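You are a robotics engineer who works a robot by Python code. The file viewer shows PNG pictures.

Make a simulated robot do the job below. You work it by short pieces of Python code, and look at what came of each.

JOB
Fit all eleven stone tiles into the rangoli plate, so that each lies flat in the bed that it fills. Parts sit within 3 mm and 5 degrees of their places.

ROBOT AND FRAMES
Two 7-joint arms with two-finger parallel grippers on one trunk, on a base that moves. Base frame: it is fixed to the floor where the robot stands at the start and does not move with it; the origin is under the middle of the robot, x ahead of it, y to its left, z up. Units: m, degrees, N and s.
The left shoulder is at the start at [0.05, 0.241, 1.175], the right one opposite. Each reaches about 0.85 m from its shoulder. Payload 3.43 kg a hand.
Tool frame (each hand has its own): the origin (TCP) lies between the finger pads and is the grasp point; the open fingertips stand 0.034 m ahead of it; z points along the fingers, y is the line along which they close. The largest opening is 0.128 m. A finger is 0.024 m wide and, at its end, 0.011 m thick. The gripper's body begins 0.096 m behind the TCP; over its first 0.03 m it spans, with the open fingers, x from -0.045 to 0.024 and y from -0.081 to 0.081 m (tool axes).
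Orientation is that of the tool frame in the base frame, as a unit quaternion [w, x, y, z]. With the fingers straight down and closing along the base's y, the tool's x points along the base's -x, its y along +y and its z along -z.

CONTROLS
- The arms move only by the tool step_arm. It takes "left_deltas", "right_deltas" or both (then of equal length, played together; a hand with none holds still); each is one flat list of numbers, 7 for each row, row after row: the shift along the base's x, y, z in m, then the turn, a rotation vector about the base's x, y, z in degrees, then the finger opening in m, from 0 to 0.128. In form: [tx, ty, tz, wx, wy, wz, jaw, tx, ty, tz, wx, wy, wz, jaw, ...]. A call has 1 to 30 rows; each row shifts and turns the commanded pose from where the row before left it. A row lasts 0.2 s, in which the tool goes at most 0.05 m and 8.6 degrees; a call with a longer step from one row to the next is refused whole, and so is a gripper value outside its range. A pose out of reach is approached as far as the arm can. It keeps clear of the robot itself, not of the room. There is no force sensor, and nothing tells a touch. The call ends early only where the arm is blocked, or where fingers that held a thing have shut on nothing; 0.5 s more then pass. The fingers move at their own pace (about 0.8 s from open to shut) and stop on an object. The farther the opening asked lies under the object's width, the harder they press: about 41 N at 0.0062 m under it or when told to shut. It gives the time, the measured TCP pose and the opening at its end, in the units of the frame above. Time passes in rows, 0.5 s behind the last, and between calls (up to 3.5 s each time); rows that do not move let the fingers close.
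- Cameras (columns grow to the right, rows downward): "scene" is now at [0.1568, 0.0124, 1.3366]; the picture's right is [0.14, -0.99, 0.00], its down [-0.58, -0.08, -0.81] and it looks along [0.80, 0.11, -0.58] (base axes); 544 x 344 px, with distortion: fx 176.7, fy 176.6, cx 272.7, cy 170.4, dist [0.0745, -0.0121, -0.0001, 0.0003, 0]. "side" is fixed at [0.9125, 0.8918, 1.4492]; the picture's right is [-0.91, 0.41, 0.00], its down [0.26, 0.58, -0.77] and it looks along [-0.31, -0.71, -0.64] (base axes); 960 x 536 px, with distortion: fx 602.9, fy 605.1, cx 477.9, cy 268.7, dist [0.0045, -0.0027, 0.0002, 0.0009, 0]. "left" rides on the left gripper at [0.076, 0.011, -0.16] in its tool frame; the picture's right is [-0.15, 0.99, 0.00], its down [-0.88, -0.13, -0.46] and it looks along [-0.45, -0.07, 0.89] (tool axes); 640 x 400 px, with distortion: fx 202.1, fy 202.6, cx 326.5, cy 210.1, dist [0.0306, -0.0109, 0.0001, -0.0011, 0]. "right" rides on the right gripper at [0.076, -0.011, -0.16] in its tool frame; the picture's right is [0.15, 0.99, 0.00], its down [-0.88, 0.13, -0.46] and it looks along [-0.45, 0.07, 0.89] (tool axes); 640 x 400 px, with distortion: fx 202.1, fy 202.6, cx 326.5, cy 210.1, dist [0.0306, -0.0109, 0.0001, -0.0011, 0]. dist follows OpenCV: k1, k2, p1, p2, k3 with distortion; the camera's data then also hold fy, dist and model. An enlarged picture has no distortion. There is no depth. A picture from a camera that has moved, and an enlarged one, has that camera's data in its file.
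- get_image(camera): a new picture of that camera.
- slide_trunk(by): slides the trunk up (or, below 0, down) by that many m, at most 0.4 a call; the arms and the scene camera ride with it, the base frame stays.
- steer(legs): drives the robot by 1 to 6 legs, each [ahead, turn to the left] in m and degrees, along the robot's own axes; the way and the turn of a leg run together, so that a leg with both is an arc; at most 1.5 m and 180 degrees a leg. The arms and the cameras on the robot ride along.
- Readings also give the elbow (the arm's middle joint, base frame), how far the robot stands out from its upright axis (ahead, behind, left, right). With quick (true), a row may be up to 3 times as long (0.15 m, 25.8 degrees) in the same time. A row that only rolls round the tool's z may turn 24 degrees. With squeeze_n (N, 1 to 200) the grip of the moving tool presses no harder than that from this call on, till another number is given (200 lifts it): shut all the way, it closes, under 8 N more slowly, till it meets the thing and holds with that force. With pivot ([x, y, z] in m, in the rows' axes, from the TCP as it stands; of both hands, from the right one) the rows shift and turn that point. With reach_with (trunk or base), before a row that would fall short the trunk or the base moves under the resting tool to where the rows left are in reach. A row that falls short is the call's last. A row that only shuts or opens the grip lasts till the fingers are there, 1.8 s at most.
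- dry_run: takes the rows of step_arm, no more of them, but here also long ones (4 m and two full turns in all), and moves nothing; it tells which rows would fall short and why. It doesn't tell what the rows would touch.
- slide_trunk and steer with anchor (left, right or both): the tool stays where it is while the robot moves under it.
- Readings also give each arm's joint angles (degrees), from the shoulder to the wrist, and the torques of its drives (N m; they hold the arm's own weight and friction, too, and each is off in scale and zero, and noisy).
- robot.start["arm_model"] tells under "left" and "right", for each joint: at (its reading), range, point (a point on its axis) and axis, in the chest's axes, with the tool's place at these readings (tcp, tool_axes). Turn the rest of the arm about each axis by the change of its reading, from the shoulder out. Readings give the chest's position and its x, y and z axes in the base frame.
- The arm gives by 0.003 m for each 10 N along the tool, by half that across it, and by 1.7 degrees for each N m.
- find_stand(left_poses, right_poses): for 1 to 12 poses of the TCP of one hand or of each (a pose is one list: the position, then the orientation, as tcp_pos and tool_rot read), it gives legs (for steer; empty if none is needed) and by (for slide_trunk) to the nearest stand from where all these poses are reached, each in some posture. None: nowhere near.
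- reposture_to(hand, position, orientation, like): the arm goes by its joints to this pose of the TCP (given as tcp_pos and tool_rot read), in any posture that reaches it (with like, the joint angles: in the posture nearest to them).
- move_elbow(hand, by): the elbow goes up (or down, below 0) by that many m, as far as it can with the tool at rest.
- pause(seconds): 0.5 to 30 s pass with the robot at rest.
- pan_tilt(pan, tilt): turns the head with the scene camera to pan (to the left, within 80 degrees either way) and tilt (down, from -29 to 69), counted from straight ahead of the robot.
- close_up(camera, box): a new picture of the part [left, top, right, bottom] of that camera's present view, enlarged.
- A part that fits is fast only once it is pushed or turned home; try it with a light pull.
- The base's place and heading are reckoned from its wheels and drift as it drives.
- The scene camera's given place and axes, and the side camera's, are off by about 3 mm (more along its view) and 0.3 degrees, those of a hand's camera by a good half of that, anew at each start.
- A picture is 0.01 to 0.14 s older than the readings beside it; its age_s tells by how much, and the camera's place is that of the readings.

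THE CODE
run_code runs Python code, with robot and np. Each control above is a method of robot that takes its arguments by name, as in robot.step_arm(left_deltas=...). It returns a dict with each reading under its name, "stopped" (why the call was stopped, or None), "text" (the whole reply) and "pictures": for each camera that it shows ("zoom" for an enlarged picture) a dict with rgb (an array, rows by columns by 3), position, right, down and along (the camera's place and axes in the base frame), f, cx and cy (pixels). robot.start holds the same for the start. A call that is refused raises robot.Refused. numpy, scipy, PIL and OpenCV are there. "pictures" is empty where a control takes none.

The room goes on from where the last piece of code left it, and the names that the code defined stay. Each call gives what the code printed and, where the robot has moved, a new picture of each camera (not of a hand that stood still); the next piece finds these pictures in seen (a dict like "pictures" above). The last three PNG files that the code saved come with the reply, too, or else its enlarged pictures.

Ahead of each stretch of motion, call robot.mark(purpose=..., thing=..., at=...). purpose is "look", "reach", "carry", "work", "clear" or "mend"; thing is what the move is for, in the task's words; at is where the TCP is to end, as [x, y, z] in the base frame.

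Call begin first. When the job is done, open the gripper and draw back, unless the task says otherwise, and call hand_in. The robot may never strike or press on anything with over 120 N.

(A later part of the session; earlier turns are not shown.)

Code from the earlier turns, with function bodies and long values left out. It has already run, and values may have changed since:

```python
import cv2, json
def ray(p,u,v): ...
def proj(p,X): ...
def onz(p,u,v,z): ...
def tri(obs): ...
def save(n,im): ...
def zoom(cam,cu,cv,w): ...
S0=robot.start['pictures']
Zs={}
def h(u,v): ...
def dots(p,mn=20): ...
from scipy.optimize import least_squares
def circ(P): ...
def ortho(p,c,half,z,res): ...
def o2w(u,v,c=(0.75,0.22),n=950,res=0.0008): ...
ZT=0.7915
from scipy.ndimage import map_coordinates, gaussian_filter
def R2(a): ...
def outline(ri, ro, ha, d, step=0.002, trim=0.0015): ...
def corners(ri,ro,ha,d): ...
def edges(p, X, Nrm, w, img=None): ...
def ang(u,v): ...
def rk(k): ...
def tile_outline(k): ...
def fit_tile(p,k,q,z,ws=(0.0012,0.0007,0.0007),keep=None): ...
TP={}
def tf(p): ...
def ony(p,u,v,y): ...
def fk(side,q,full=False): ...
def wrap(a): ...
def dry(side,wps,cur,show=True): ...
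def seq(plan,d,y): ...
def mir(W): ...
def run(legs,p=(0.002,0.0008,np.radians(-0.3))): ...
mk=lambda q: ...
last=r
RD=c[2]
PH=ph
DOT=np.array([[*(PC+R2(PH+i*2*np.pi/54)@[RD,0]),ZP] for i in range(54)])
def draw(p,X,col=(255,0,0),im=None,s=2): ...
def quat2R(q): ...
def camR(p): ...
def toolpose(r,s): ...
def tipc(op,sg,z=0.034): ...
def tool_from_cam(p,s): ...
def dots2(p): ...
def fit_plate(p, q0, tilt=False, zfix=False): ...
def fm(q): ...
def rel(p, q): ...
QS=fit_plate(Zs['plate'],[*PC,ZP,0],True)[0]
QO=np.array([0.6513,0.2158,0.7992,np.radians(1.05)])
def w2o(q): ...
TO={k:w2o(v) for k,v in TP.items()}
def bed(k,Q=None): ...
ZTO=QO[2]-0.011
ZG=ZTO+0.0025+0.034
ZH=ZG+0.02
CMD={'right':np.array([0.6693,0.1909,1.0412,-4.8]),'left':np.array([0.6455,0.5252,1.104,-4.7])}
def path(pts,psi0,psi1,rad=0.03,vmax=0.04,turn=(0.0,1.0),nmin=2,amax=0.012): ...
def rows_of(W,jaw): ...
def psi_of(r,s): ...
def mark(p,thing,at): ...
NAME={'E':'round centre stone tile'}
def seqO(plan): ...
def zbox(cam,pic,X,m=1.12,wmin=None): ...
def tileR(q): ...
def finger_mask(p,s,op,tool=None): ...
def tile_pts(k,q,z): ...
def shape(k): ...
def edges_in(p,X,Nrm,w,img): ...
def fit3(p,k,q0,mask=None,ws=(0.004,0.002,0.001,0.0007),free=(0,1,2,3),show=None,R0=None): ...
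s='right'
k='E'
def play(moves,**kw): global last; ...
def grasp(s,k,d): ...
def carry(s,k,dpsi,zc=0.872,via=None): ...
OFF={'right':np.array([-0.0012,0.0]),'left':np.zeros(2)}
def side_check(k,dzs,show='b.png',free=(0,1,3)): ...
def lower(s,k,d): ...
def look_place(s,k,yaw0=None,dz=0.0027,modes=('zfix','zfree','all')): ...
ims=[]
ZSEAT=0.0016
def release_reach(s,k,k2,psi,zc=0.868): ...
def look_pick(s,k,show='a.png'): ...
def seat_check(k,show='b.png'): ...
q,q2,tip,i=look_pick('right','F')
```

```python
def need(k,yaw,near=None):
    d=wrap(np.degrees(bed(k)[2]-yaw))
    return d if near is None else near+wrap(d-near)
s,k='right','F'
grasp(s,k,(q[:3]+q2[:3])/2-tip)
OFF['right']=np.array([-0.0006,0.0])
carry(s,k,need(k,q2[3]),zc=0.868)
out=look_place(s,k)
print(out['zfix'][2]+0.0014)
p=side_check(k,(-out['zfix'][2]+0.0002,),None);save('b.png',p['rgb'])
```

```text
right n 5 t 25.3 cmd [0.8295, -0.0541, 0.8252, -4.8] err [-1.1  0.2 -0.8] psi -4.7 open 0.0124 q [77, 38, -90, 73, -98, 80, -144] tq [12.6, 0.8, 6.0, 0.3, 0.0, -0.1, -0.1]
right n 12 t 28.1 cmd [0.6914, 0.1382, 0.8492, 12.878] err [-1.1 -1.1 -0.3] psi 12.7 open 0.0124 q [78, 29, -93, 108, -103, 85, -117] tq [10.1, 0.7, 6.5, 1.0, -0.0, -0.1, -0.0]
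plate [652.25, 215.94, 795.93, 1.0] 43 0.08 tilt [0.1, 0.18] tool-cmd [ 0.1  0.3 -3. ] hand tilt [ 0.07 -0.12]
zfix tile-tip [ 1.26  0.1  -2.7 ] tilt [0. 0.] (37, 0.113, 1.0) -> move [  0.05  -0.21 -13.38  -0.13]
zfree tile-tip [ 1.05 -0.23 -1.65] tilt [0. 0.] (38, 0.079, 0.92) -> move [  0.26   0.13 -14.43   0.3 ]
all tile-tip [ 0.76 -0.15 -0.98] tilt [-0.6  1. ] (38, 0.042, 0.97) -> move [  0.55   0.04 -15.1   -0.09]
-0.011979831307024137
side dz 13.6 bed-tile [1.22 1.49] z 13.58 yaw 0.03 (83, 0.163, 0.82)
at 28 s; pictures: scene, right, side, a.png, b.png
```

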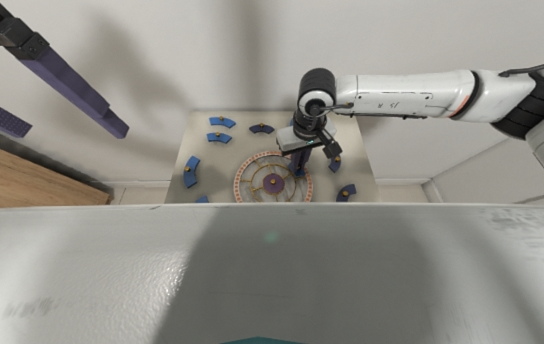

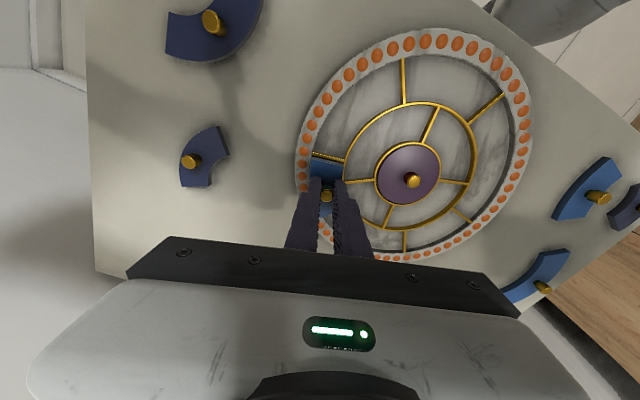

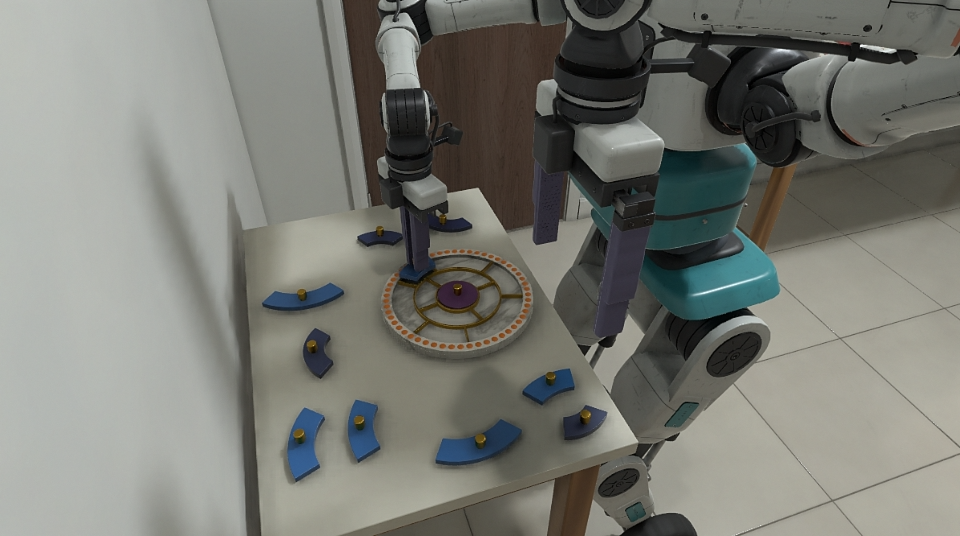

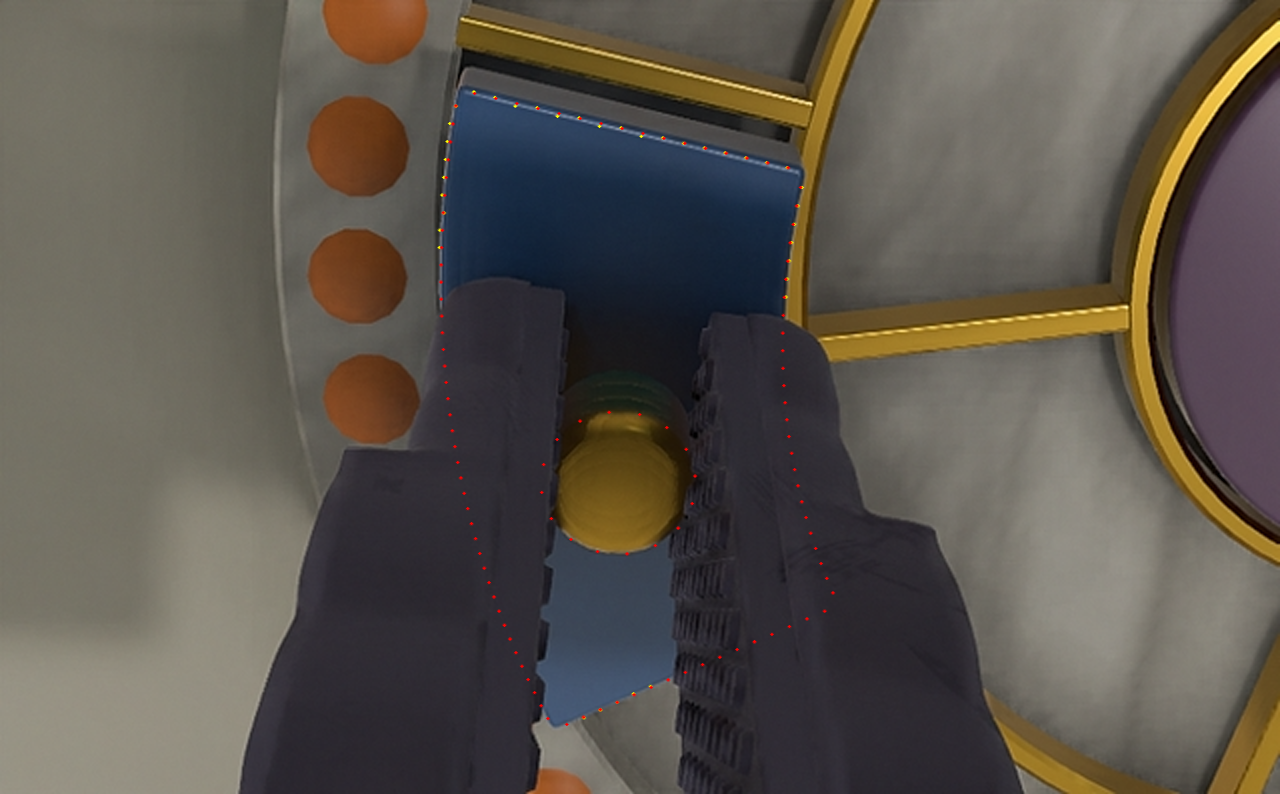

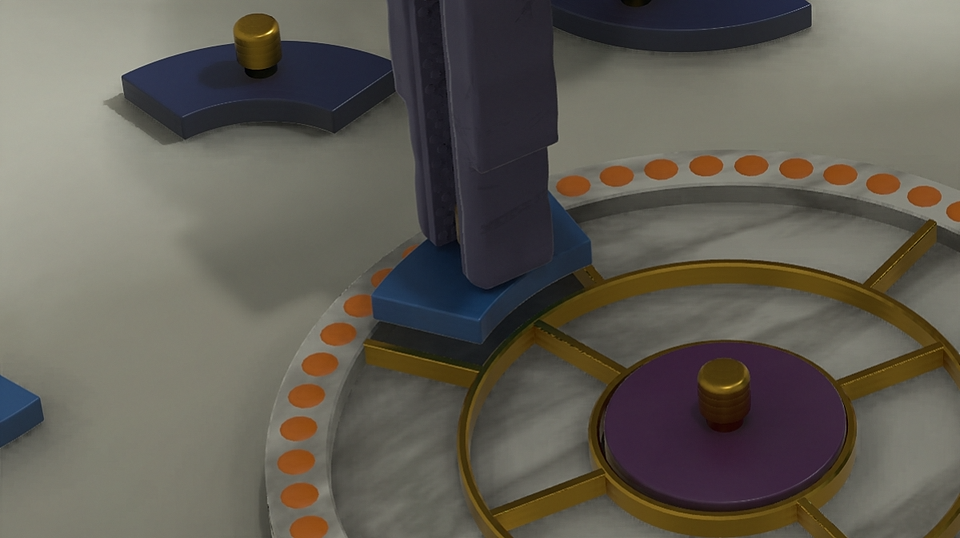

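```python
def align(s,k,pics=True,side=True):
    pic=robot.get_image(camera=s)['pictures'][s]
    P,R=tool_from_cam(pic,s);tip=P+R[:,2]*0.034
    pp=zbox(s,pic,DOT,1.1);Q,n,e=fit_plate(pp,QO)
    if n>=28: Q,n,e=fit_plate(pp,QO,True)
    print('plate',fm(Q),n,round(e,2),'tool-cmd',((P-CMD[s][:3])*1e3).round(1))
    B=bed(k,np.zeros(4))
    p=rel(zbox(s,pic,tile_pts(k,np.r_[tip[:2],B[2]+Q[3]],tip[2]),1.25),Q)
    P,R=tool_from_cam(p,s);tip=P+R[:,2]*0.034;m=finger_mask(p,s,last[s+'_opening'])
    q0=np.r_[tip-[0,0,0.002],B[2]]
    qh,ih=fit3(p,k,q0,m,free=(0,1,3));qa,ia=fit3(p,k,qh,m,free=range(6),ws=(0.001,0.0007))
    ob=[(p,*proj(p,qh[:3])[0])];X=qh[:3];yaw=qh[3]
    f=lambda X,y:np.r_[B[:2]-X[:2],0.0018-X[2],wrap(np.degrees(B[2]-y))]
    pr=lambda d:(d*[1e3,1e3,1e3,1]).round(2)
    print(' hand',pr(f(qh,qh[3])),ih,'tile-tip',((qh[:3]-tip)*1e3).round(1),'| 6dof',pr(f(qa,qa[3])),'tilt',np.degrees(qa[4:]).round(1))
    if pics: save('a.png',draw(p,tile_pts(k,qh[[0,1,3]],qh[2]),s=1))
    res={'hand':f(qh,qh[3]),'ih':ih}
    if side:
        ps=rel(zbox('side',S0['side'],tile_pts(k,bed(k,QS),0.81)),QS);ms=finger_mask(ps,s,last[s+'_opening'],(P,R))
        qs,i2=fit3(ps,k,qh,ms,free=(0,1,3),ws=(0.0025,0.001,0.0007))
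        X,e=tri(ob+[(ps,*proj(ps,qs[:3])[0])]);res['both']=f(X,(qh[3]+qs[3])/2);res['is']=i2;res['e']=e[0]
        print(' side',pr(f(qs,qs[3])),i2,'| both',pr(res['both']),'miss %.2f'%(e[0]*1e3))
        if pics: save('b.png',draw(ps,tile_pts(k,qs[[0,1,3]],qs[2]),s=1)[60:480,160:800])
    return res
lower(s,k,[0.0005,0,-0.0129,0])
res=align(s,k)
```

```text
right n 5 t 29.4 cmd [0.6919, 0.1382, 0.8363, 12.878] err [-1.1 -2.2  0.1] psi 12.7 open 0.0124 q [77, 28, -94, 107, -104, 84, -118] tq [10.4, 0.8, 6.5, 1.2, 0.1, -0.1, -0.1]
plate [652.02, 214.92, 796.8, 1.09, 0.16, 0.22] 40 0.05 tool-cmd [-0.4 -0.7 -1.8]
 hand [ 0.31 -0.35 -0.24 -0.53] (37, 0.137, 1.0) tile-tip [ 1.   0.2 -2. ] | 6dof [ 0.91 -0.04 -2.39 -0.24] tilt [0.9 1.3]
 side [ 0.58  0.47 -0.24 -0.62] (50, 0.121, 0.8) | both [ 0.45 -0.25 -0.75 -0.57] miss 0.06
at 29 s; pictures: scene, right, side, a.png, b.png
```

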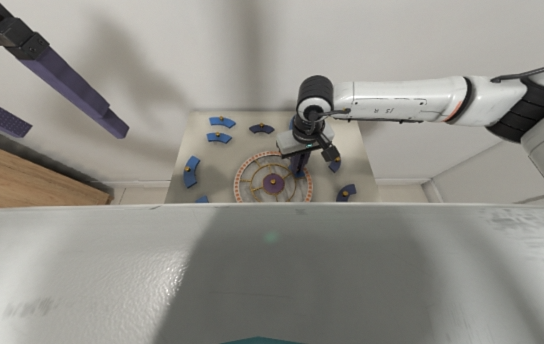

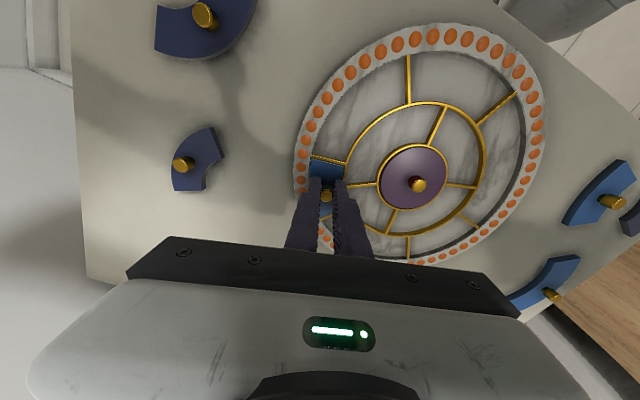

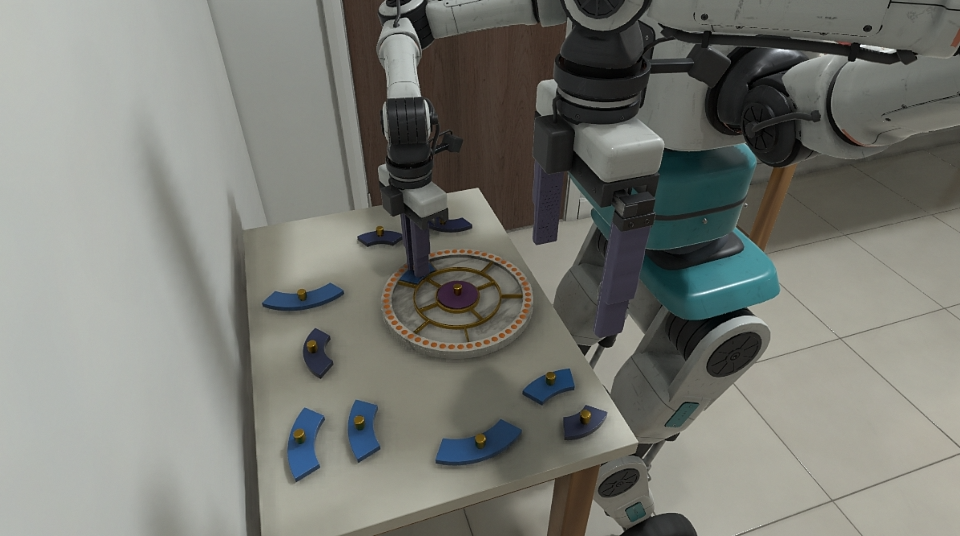

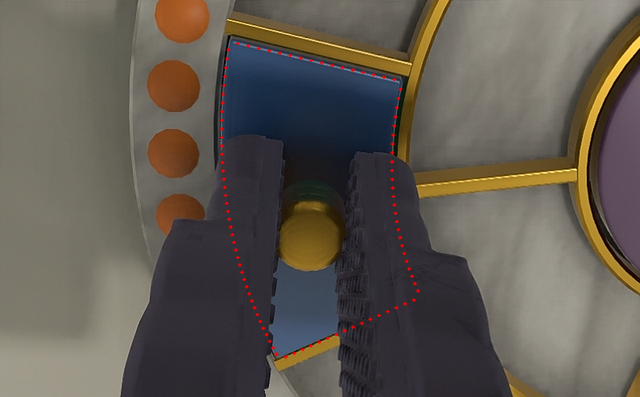

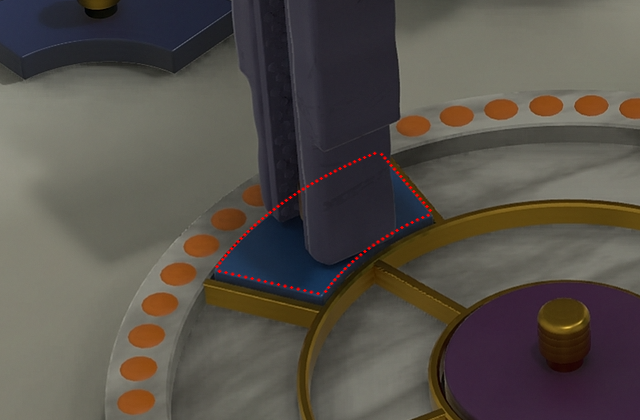

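```python
print(dry('right',seqO([('D',10),('G',35),('H',-70.5)]),CMD['right'])['text'])
release_reach('right','F','D',10)
seat_check('F',None)
q,q2,tip,i=look_pick('right','D')
```

```text
every row is in reach
right n 1 t 30.2 cmd [0.6919, 0.1382, 0.8363, 12.878] err [-0.9 -1.9  0.1] psi 12.7 open 0.0223 q [77, 28, -94, 107, -104, 84, -118] tq [10.2, -0.3, 6.4, 1.1, 0.0, -0.0, -0.1]
right n 10 t 32.7 cmd [0.88, 0.1168, 0.8447, 10.0] err [-0.7  0.2 -0.9] psi 10.1 open 0.0342 q [80, 10, -90, 52, -97, 83, -152] tq [13.8, 0.3, 4.9, 0.6, -0.1, -0.1, -0.0]
seat F tile-bed [-0.42 -0.28] yaw -0.16 (85, 0.069, 0.93)
tool-cmd [-0.   0.7 -2. ] tilt [0.04 0.11]
D tile-tip [  1.72  -1.02 -21.4 ] yaw 80.55 (model 80.65) (64, 0.042, 0.97) | z fixed [  1.78  -0.76 -22.5 ] 80.76 (64, 0.048, 0.98)
at 33 s; pictures: scene, right, side, a.png
```

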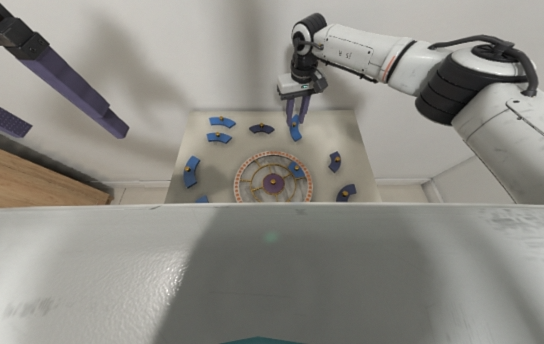

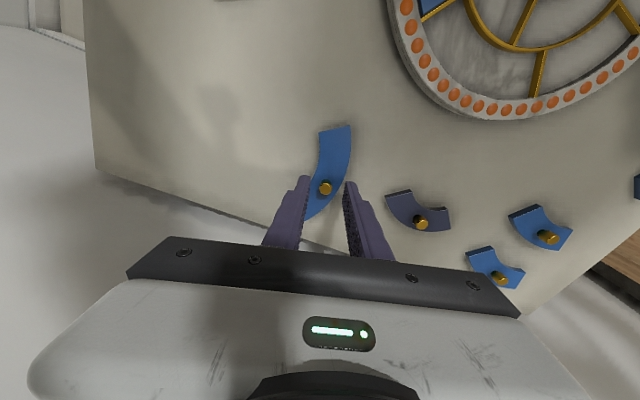

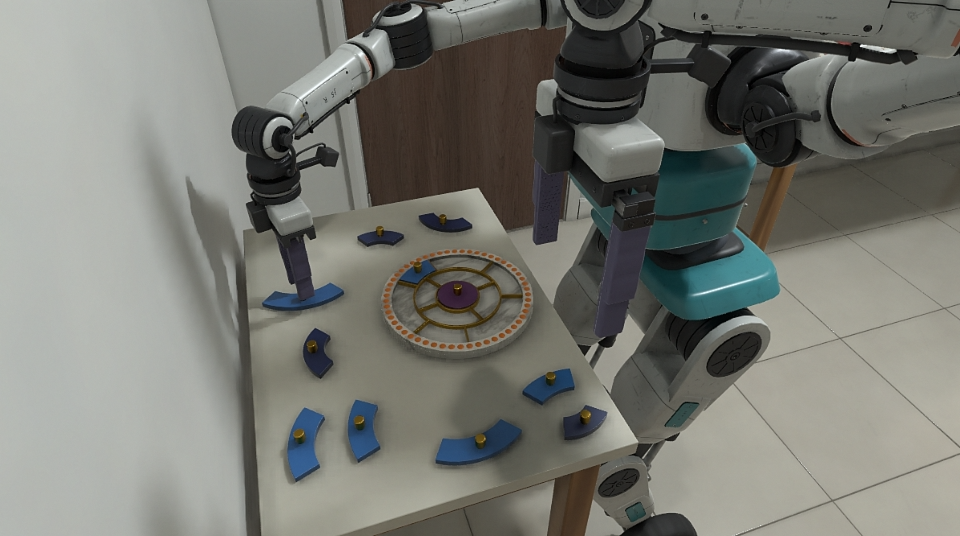

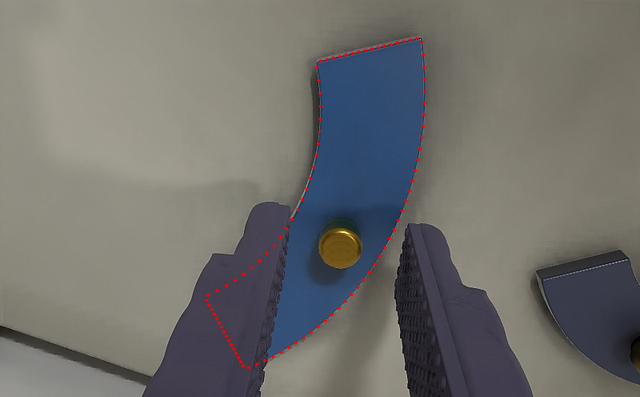

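```python
s,k='right','D'
grasp(s,k,(q[:3]+q2[:3])/2-tip)
carry(s,k,need(k,(q[3]+q2[3])/2),zc=0.877)
res=align(s,k)
```

```text
right n 5 t 34.3 cmd [0.8817, 0.1159, 0.8254, 10.0] err [ 0.4  0.3 -0.6] psi 10.1 open 0.0126 q [78, 8, -90, 49, -97, 81, -154] tq [14.4, -0.3, 4.8, 0.4, 0.1, 0.0, -0.0]
right n 17 t 38.0 cmd [0.61, 0.2934, 0.8494, 47.0444] err [-2.  -1.5 -0.6] psi 47.0 open 0.0126 q [79, 2, -97, 104, -103, 86, -128] tq [9.4, -1.5, 6.7, 0.8, -0.0, -0.1, -0.1]
plate [652.6, 215.26, 797.6, 1.1, 0.08, 0.24] 40 0.04 tool-cmd [-0.5 -1.2 -0.5]
 hand [  2.54   1.08 -13.24  -0.23] (57, 0.129, 0.74) tile-tip [-0.1 -0.6 -2. ] | 6dof [  2.5    1.   -12.55  -0.28] tilt [-0.4  0.1]
 side [  2.06   0.61 -13.24   0.45] (59, 0.113, 0.88) | both [  2.36   0.96 -12.74   0.11] miss 0.07
at 38 s; pictures: scene, right, side, a.png, b.png
```

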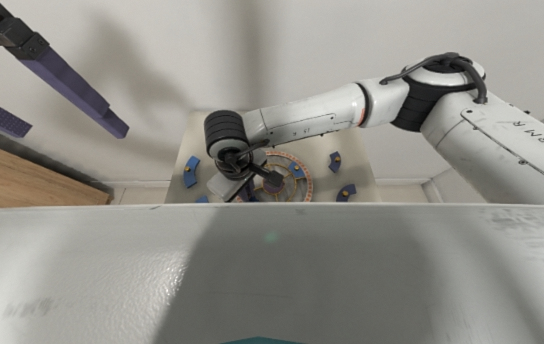

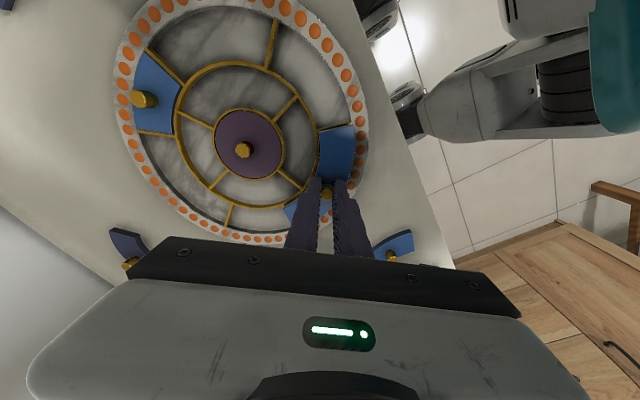

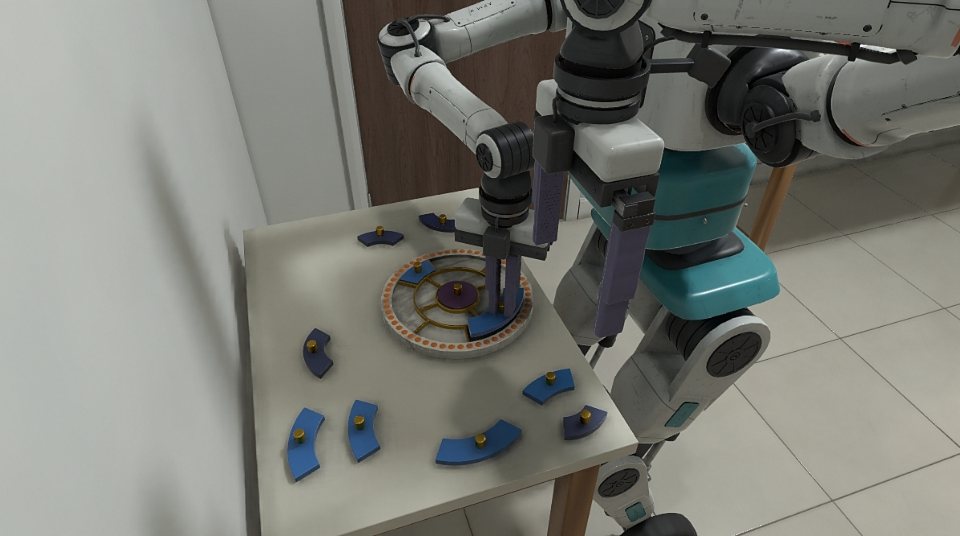

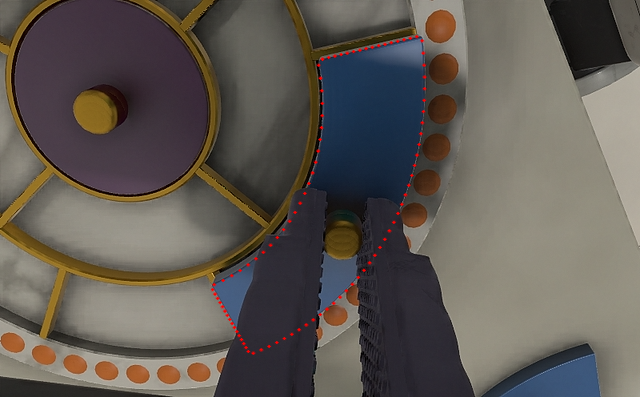

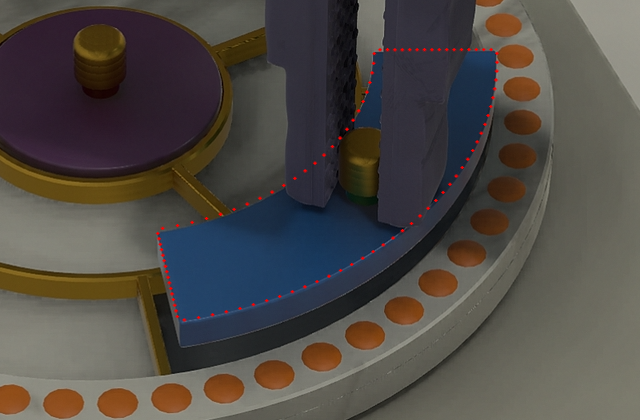

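```python
def lower(s,k,d):
    c=CMD[s];d=np.array(d,float);d[:2]=R2(QO[3])@d[:2];e=c+d
    W=np.array([c+d*[a,a,b,a] for a,b in((0,0),(0.75,0.06),(1,0.2),(1,0.4),(1,0.65),(1,0.87),(1,1))])
    mark('carry',NAME[k],e)
    return play({s:(W,0.0)})
lower(s,k,[0.0024,0.001,-0.0129,0.0])
res=align(s,k)
```

```text
right n 6 t 39.4 cmd [0.6124, 0.2944, 0.8365, 47.0444] err [-1.  -0.2  1.4] psi 47.0 open 0.0126 q [78, 1, -98, 102, -104, 85, -129] tq [9.1, -1.5, 6.4, 0.7, 0.1, 0.1, -0.1]
plate [652.19, 214.54, 794.87, 1.1, 0.0, 0.0] 24 0.13 tool-cmd [-0.2 -0.7 -1.9]
 hand [-0.07 -0.62 -1.99 -0.23] (57, 0.162, 0.84) tile-tip [-0.7 -1.  -2. ] | 6dof [ 0.11 -0.33 -3.66 -0.34] tilt [-1.1  1. ]
 side [-1.39 -1.94 -1.99  0.82] (63, 0.144, 0.84) | both [-0.56 -0.93 -0.67  0.29] miss 0.24
at 39 s; pictures: scene, right, side, a.png, b.png
```

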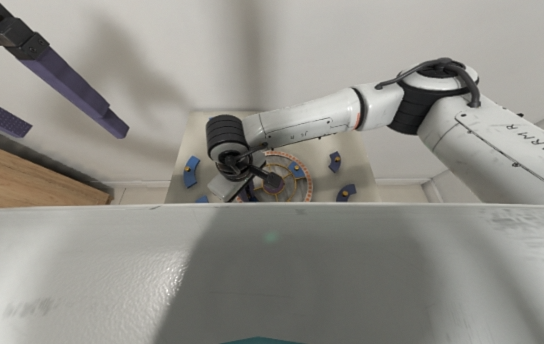

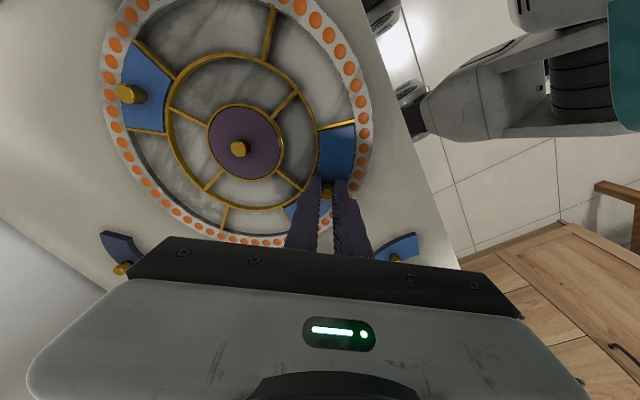

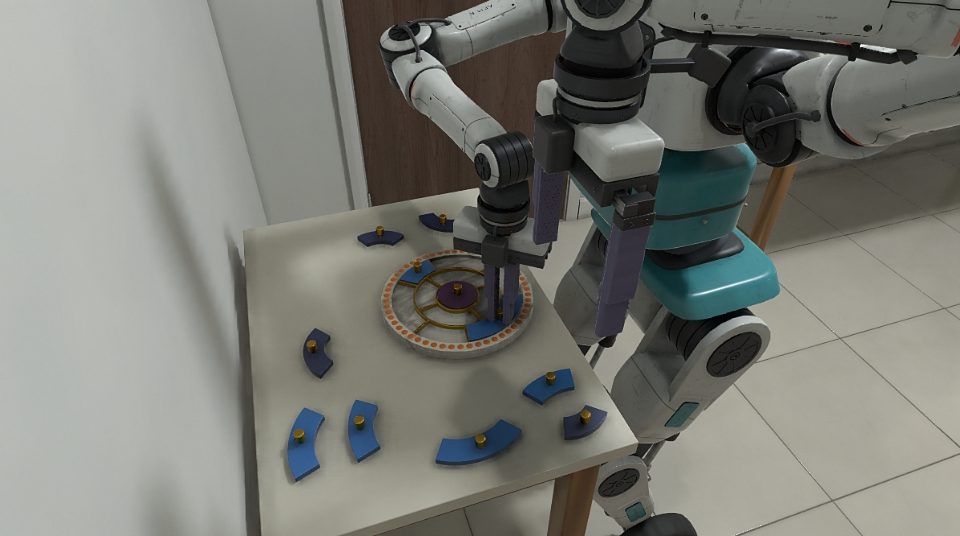

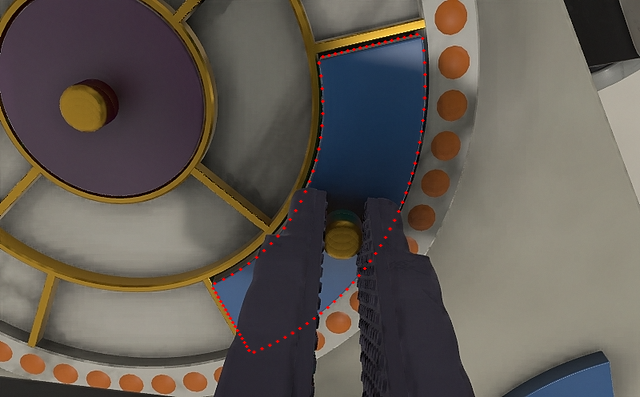

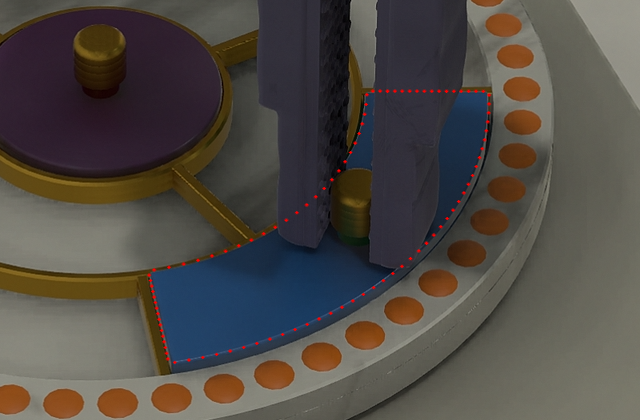

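```python
def dots2(p,Q=None):
    if Q is None: Q=QS if p['position'][2]>1.42 else QO-[0,0,0.0015,0]
    g=np.arange(-45,46)*0.0002;gx,gy=np.meshgrid(g,g,indexing='ij');out=[];H,W=p['rgb'].shape[:2]
    im=p['rgb'].astype(np.float32);sc=(im[...,0]-im[...,2])/(im.sum(2)+10);sc2=(im[...,0]-im[...,1])/(im.sum(2)+10)
    for i in range(54):
        c=Q[:2]+R2(PH+Q[3]+i*2*np.pi/54)@[RD,0]
        uv=proj(p,np.c_[c[0]+gx.ravel(),c[1]+gy.ravel(),np.full(gx.size,Q[2])]).astype(np.float32).reshape(91,91,2)
        a=cv2.remap(sc,uv[...,0],uv[...,1],cv2.INTER_LINEAR);pk=np.median(a[39:52,39:52])
        if pk<0.12: continue
        m=cv2.morphologyEx((a>0.02+(pk-0.02)*0.45).astype(np.uint8),cv2.MORPH_OPEN,np.ones((5,5),np.uint8))
        n,l=cv2.connectedComponents(m)
        if l[45,45]==0: continue
        m=l==l[45,45];u=uv[m]
        if u[:,0].min()<2 or u[:,1].min()<2 or u[:,0].max()>W-3 or u[:,1].max()>H-3: continue
        ev=4*np.sqrt(np.linalg.eigvalsh(np.cov(gx[m],gy[m])))
        if ev[0]>0.0085 and ev[1]<0.011 and ev[0]/ev[1]>0.93: out.append(proj(p,[c[0]+gx[m].mean(),c[1]+gy[m].mean(),Q[2]])[0])
    return np.array(out)
pp=zbox(s,seen[s],DOT,1.1);Q,n,e=fit_plate(pp,QO,True);print(fm(Q),n,e)
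Q,n,e=fit_plate(Zs['plate'],QS,True);print(fm(Q),n,e,fm(QS))
OFF['right']=np.array([0.0008,0.0002])
release_reach('right','D','G',35)
seat_check('D',None)
q,q2,tip,i=look_pick('right','G')
```

```text
[652.28, 214.69, 795.16, 1.03, -0.01, 0.26] 29 0.028560345374046392
[650.54, 220.61, 802.15, -0.0, -0.04, 0.03] 54 0.038497291315707116 [650.52, 220.64, 802.13, -0.01, -0.03, 0.04]
right n 1 t 40.1 cmd [0.6124, 0.2944, 0.8365, 47.0444] err [-0.8 -1.4 -0.2] psi 47.0 open 0.0217 q [78, 1, -98, 102, -104, 85, -129] tq [9.1, -0.7, 6.5, 1.2, 0.0, -0.1, -0.1]
right n 15 t 43.6 cmd [0.7186, -0.0022, 0.8447, 35.0] err [-0.6  0.2  1.4] psi 34.9 open 0.0334 q [80, 49, -95, 106, -100, 80, -161] tq [10.5, 0.5, 6.4, 1.1, -0.1, 0.1, -0.0]
seat D tile-bed [0.68 0.61] yaw -0.18 (94, 0.144, 0.69)
tool-cmd [ 0.8 -1.2 -1.6] tilt [0.15 0.19]
G tile-tip [ -1.08   0.09 -22.44] yaw -109.04 (model -109.26) (60, 0.017, 0.98) | z fixed [ -1.07   0.11 -22.5 ] -109.03 (60, 0.016, 0.98)
at 44 s; pictures: scene, right, side, a.png
```

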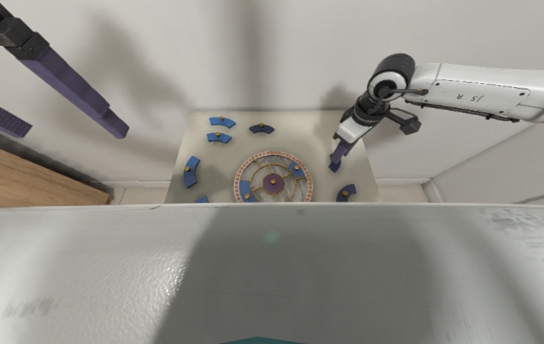

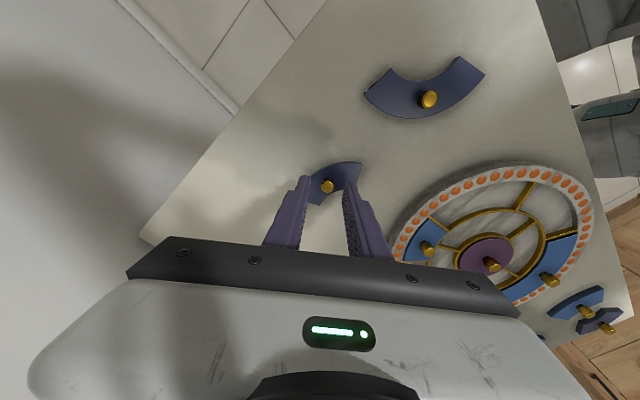

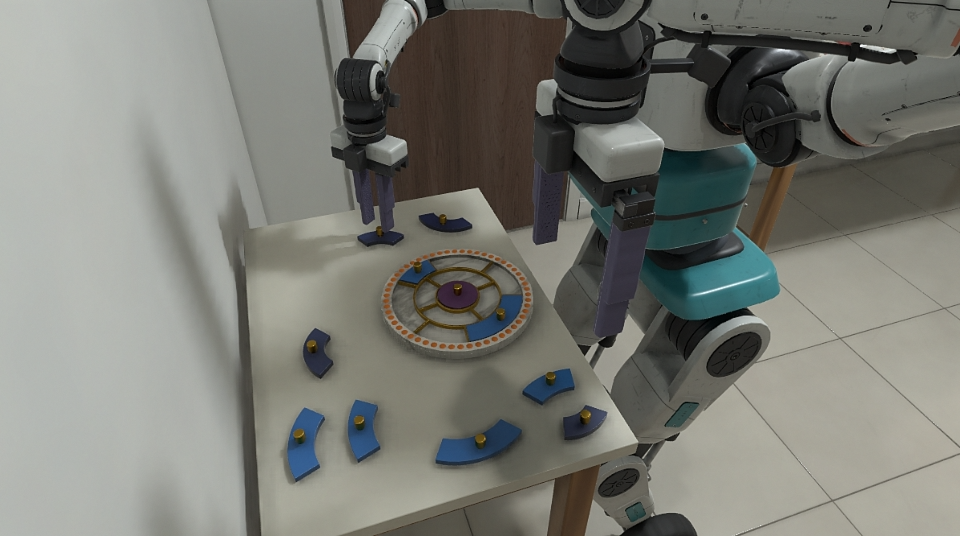

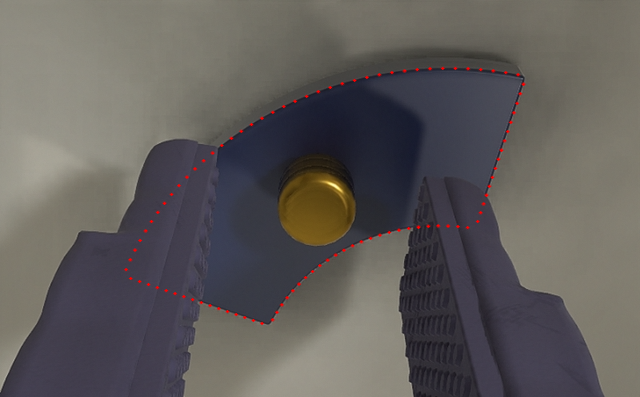

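```python
s,k='right','G'
grasp(s,k,(q[:3]+q2[:3])/2-tip)
carry(s,k,need(k,(q[3]+q2[3])/2),zc=0.877)
res=align(s,k)
```

```text
right n 5 t 45.2 cmd [0.7175, -0.0021, 0.8249, 35.0] err [-0.9  0.4  1.7] psi 34.9 open 0.0124 q [78, 48, -96, 106, -102, 78, -161] tq [9.7, 0.8, 6.0, 0.8, 0.0, -0.0, -0.1]
right n 18 t 49.1 cmd [0.6096, 0.2456, 0.8489, -70.8149] err [ 0.6  0.3 -0.6] psi -70.6 open 0.0124 q [73, 11, -92, 111, -107, 91, -13] tq [9.3, -1.2, 6.3, 1.6, -0.0, -0.1, -0.1]
plate [652.85, 216.84, 796.4, 0.96, 0.21, -0.04] 35 0.02 tool-cmd [ 2.3  1.8 -2.4]
 hand [ -1.12  -0.66 -12.24  -0.12] (45, 0.098, 0.8) tile-tip [-0.5 -0.5 -2. ] | 6dof [ -0.73  -1.05 -13.45  -1.2 ] tilt [4.6 1.5]
 side [ -0.93   0.12 -12.24  -2.22] (37, 0.047, 0.89) | both [ -1.12  -0.75 -12.85  -1.17] miss 0.17
at 49 s; pictures: scene, right, side, a.png, b.png
```

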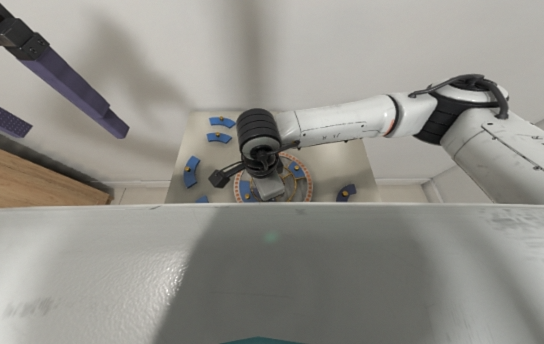

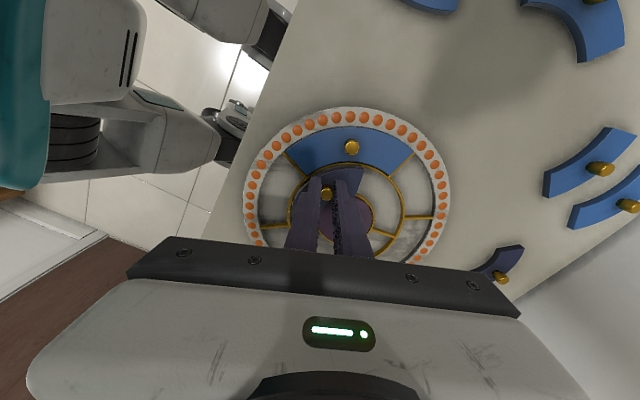

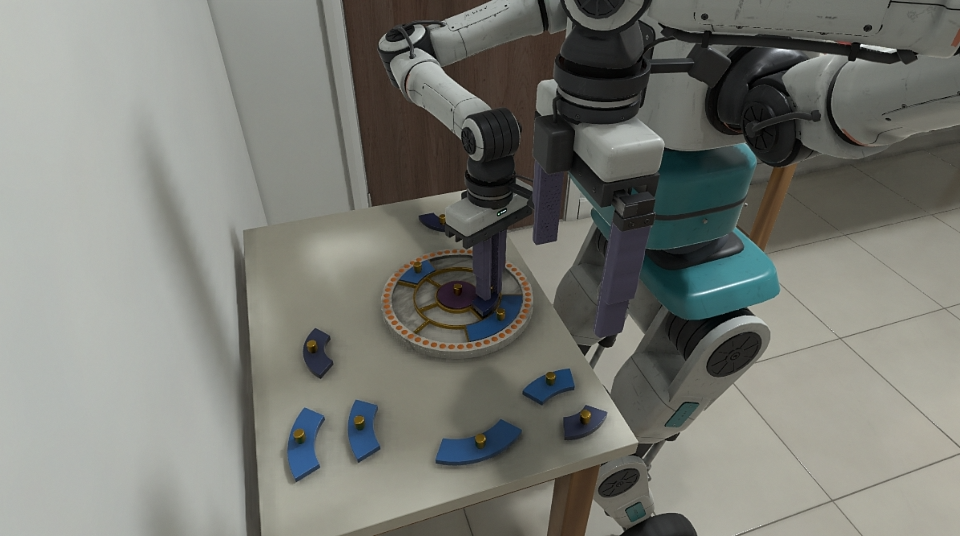

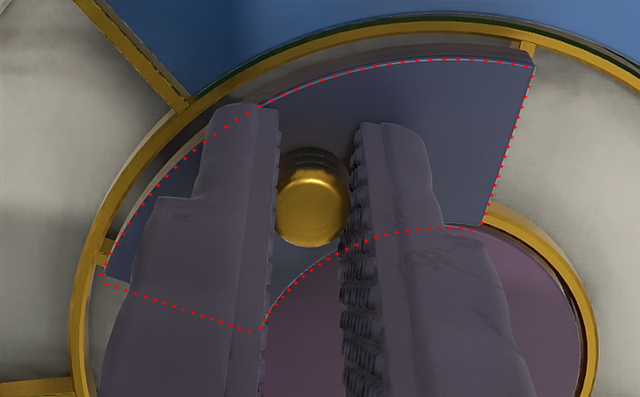

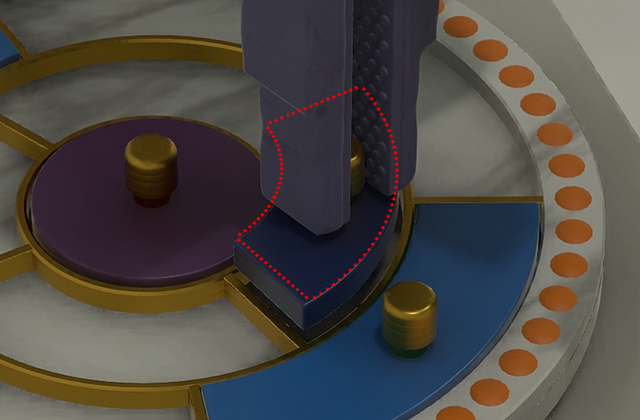

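```python
def detail(s,k,d,name='a.png'):
    pic=robot.get_image(camera=s)['pictures'][s]
    P,R=tool_from_cam(pic,s);tip=P+R[:,2]*0.034
    Q,n,e=fit_plate(zbox(s,pic,DOT,1.1),QO,True);B=bed(k,np.zeros(4))
    p=rel(zbox(s,pic,tile_pts(k,np.r_[tip[:2],B[2]+Q[3]],tip[2]),1.15),Q)
    q=np.r_[B[:2]-d[:2],B[2]-np.radians(d[3])];z=0.0018-d[2]
    t=np.arange(24)*np.pi/12
    p2=dict(p);p2['rgb']=(255*(p['rgb']/255.)**0.7).astype(np.uint8)
    save(name,draw(p2,np.vstack([tile_pts(k,q,z),np.c_[q[0]+0.007*np.cos(t),q[1]+0.007*np.sin(t),0*t+z+0.0155]]),s=2))
    return p
p=detail(s,k,res['hand'])
```

```text
at 49 s; pictures: a.png
```

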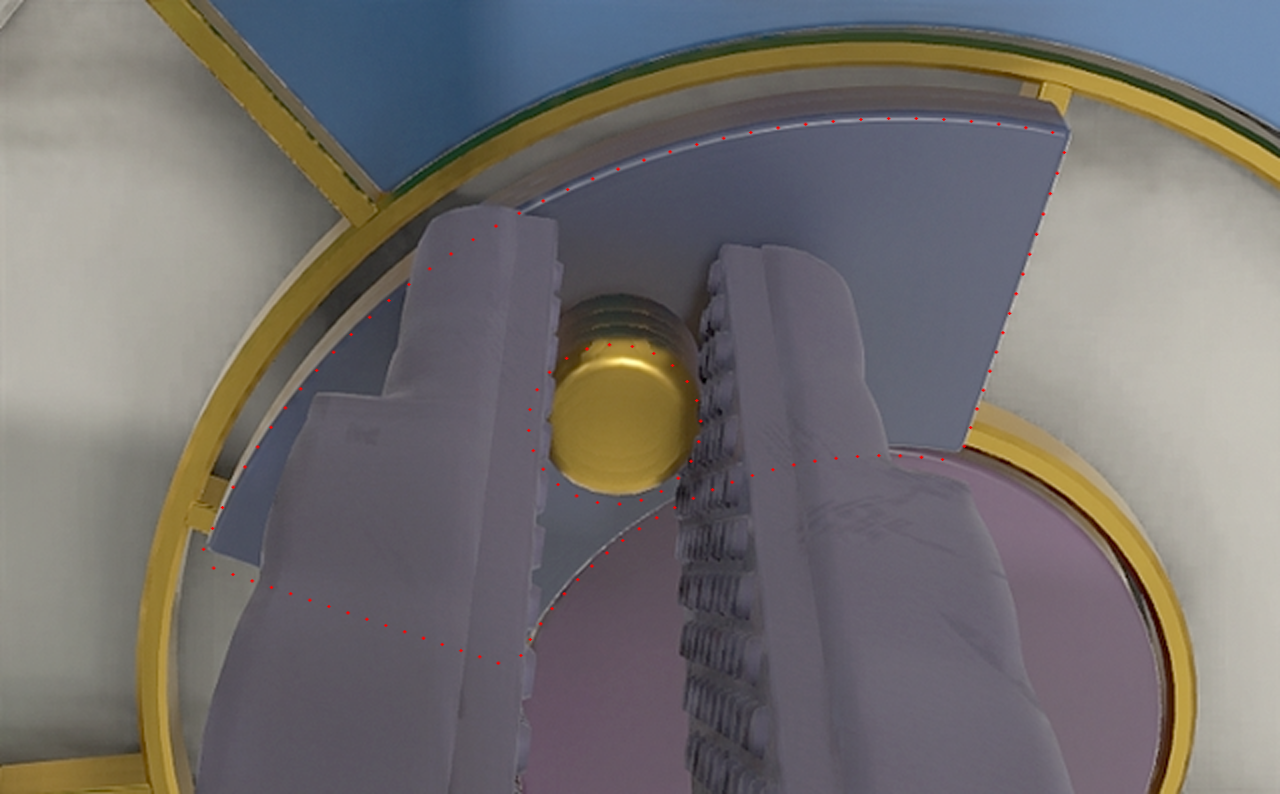

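```python
def finger_mask(p,s,op,tool=None):
    P,R=tool if tool is not None else tool_from_cam(p,s);m=np.zeros(p['rgb'].shape[:2],np.uint8);e=0.0003 if tool is None else 0.0012
    for sg in(-1,1):
        for z0,z1,t in((0.034+e,-0.0,0.0105+e),(0.003,-0.09,0.0158+e)):
            X=np.array([[x,sg*(op/2+y),z] for x in(-0.0125-e,0.0125+e) for y in(-0.0004-e,t) for z in(z0,z1)])@R.T+P
            cv2.fillConvexPoly(m,cv2.convexHull(proj(p,X).astype(np.int32)),1)
    return m
def sil_obs(p,k,q,mask,w,img,bottom=True):
    H,W=img.shape[:2];P0,N0=tile_outline(k);R=tileR(q);o=np.array(p['position']);ol=R.T@(o-q[:3])
    V=ol-np.c_[P0,0*P0[:,0]];face=(V[:,:2]*N0).sum(1)/V[:,2]
    r=0.0005;a=np.arctan(face)   # rounded edges
    L=np.c_[P0-N0*(r*(1-np.cos(a)))[:,None],np.where(face>0,-0.009+r-r*np.sin(a),-r-r*np.sin(a))];wt=np.where(face>0.04,0.5 if bottom else 0,1.0)
    t=np.arange(40)*np.pi/20;n=np.c_[np.cos(t),np.sin(t)];fk_=(ol[:2]*n).sum(1)/(ol[2]-0.015);a=np.arctan(fk_);r=0.002
    LK=np.c_[n*(KR-r*(1-np.cos(a)))[:,None],KH-r-r*np.sin(a)]
    isk=np.r_[np.zeros(len(L),bool),np.ones(40,bool)];L=np.vstack([L,LK]);N0=np.vstack([N0,n]);wt=np.r_[wt,np.where(fk_<0,0.7,0)]
    N=np.c_[N0,0*N0[:,0]]@R.T;X=L@R.T+q[:3]
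    m0=np.zeros((H,W),np.uint8) if mask is None else mask;m1=m0.copy()
    K=np.vstack([np.c_[0.0075*n,0*t+z] for z in(0,0.017)])@R.T+q[:3];cv2.fillConvexPoly(m1,cv2.convexHull(proj(p,K).astype(np.int32)),1)
    ok=wt>0
    for d in(-w,0,w):
        uv=proj(p,X+d*N);ok&=(uv[:,0]>2)&(uv[:,0]<W-3)&(uv[:,1]>2)&(uv[:,1]<H-3)
        ij=(uv[:,1].astype(int).clip(0,H-1),uv[:,0].astype(int).clip(0,W-1));ok&=np.where(isk,m0[ij],m1[ij])==0
    off,g=edges(p,X,N,w,img);ok&=abs(off)<0.9*w;M=X+off[:,None]*N
    PN=np.cross(np.cross(R[:,2],N),o-M);PN/=np.linalg.norm(PN,axis=1)[:,None]
    return L[ok],M[ok],PN[ok],wt[ok],isk[ok]
KR=0.00685;KH=0.0165
def fit4(views,k,q0,free=(0,1,2,3),ws=(0.002,0.0012,0.0007,0.0005),bottom=True):
    q=np.r_[q0,np.zeros(6)][:6].astype(float);free=[i for i in free if not(k=='E' and i==3)]
    imgs=[gaussian_filter(255*(p['rgb']/255.)**0.7,(0.7,0.7,0)) for p,m in views]
    for w in ws:
        O_=[sil_obs(p,k,q,m,w,im,bottom) for (p,m),im in zip(views,imgs)];L,M,PN,wt,isk=[np.concatenate([o[j] for o in O_]) for j in range(5)]
        def f(x):
            qq=q.copy();qq[free]=x;return ((L@tileR(qq).T+qq[:3]-M)*PN).sum(1)*wt
        so=least_squares(f,q[free],loss='soft_l1' if w>0.0015 else 'cauchy',f_scale=max(0.00012,w/8),x_scale='jac');q[free]=so.x
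    e=so.fun/wt
    return q,([len(o[0]) for o in O_],round(float(np.median(abs(e)))*1e3,3),round(float((abs(e)<0.0003).mean()),2),'knob %.2f bottom %.2f'%(np.median(np.r_[e[isk],0])*1e3,np.median(np.r_[e[wt==0.5],0])*1e3)),O_
def overlay(p,k,q,O1,s=2):
    p2=dict(p);p2['rgb']=(255*(p['rgb']/255.)**0.7).astype(np.uint8)
    P0=tile_outline(k)[0];im=draw(p2,O1[0]@tileR(q).T+q[:3],(0,255,0),s=s)
    return draw(p2,np.c_[P0,0*P0[:,0]-0.0004][::2]@tileR(q).T+q[:3],im=im,s=s)
def align(s,k,pics=True,side=True,sc=2):
    pic=robot.get_image(camera=s)['pictures'][s]
    P,R=tool_from_cam(pic,s);tip=P+R[:,2]*0.034
    pp=zbox(s,pic,DOT,1.1);Q,n,e=fit_plate(pp,QO)
    if n>=26: Q,n,e=fit_plate(pp,QO,True)
    print('plate',fm(Q),n,round(e,2),'tool-cmd',((P-CMD[s][:3])*1e3).round(1))
    B=bed(k,np.zeros(4))
    p=rel(zbox(s,pic,tile_pts(k,np.r_[tip[:2],B[2]+Q[3]],tip[2]),1.22),Q)
    P,R=tool_from_cam(p,s);tip=P+R[:,2]*0.034;m=finger_mask(p,s,last[s+'_opening'])
    q0=np.r_[tip-[0,0,0.0025],B[2]];res={}
    def rep(nm,q,i):
        res[nm]=d=np.r_[B[:2]-q[:2],0.0018-q[2],wrap(np.degrees(B[2]-q[3]))]
        print(' ',nm,(d*[1e3,1e3,1e3,1]).round(2),i,'in tool',(R.T@(q[:3]-tip)*1e3).round(1),'tilt',np.degrees(q[4:]).round(1))
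    bt=tip[2]>0.011
    qh,i,Oh=fit4([(p,m)],k,q0,(0,1,3),bottom=bt);rep('hand',qh,i)
    qz,i,Oh=fit4([(p,m)],k,qh,ws=(0.001,0.0007,0.0005),bottom=bt);rep('handz',qz,i)
    if side:
        ps=rel(zbox('side',S0['side'],tile_pts(k,bed(k,QS),0.81)),QS);ms=finger_mask(ps,s,last[s+'_opening'],(P,R))
        qb,i,Ob=fit4([(p,m),(ps,ms)],k,qh,bottom=bt);rep('both',qb,i)
        qa,i,_=fit4([(p,m),(ps,ms)],k,qb,range(6),ws=(0.001,0.0007,0.0005),bottom=bt);rep('6dof',qa,i)
        if pics: save('b.png',overlay(ps,k,qb,Ob[1],1)[60:480,160:800])
    if pics: save('a.png',overlay(p,k,qz,Oh[0],sc))
    return res
res=align(s,k)
```

```text
plate [652.85, 216.84, 796.4, 0.96, 0.21, -0.04] 35 0.02 tool-cmd [ 2.3  1.8 -2.4]
  hand [ -1.17  -1.09 -11.74  -0.03] ([60], 0.045, 0.95, 'knob -0.17 bottom -0.03') in tool [ 0.1 -0.4  2.5] tilt [0. 0.]
  handz [ -1.09  -1.13 -12.05  -0.09] ([60], 0.043, 0.97, 'knob -0.10 bottom -0.01') in tool [ 0.1 -0.5  2.2] tilt [0. 0.]
  both [ -1.34  -1.12 -10.93   0.11] ([63, 47], 0.058, 0.89, 'knob -0.39 bottom -0.01') in tool [ 0.1 -0.2  3.3] tilt [0. 0.]
  6dof [ -1.43  -0.96 -10.78  -0.  ] ([65, 45], 0.068, 0.94, 'knob -0.07 bottom -0.01') in tool [-0.1 -0.2  3.5] tilt [1.3 0.8]
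at 49 s; pictures: b.png, a.png
```

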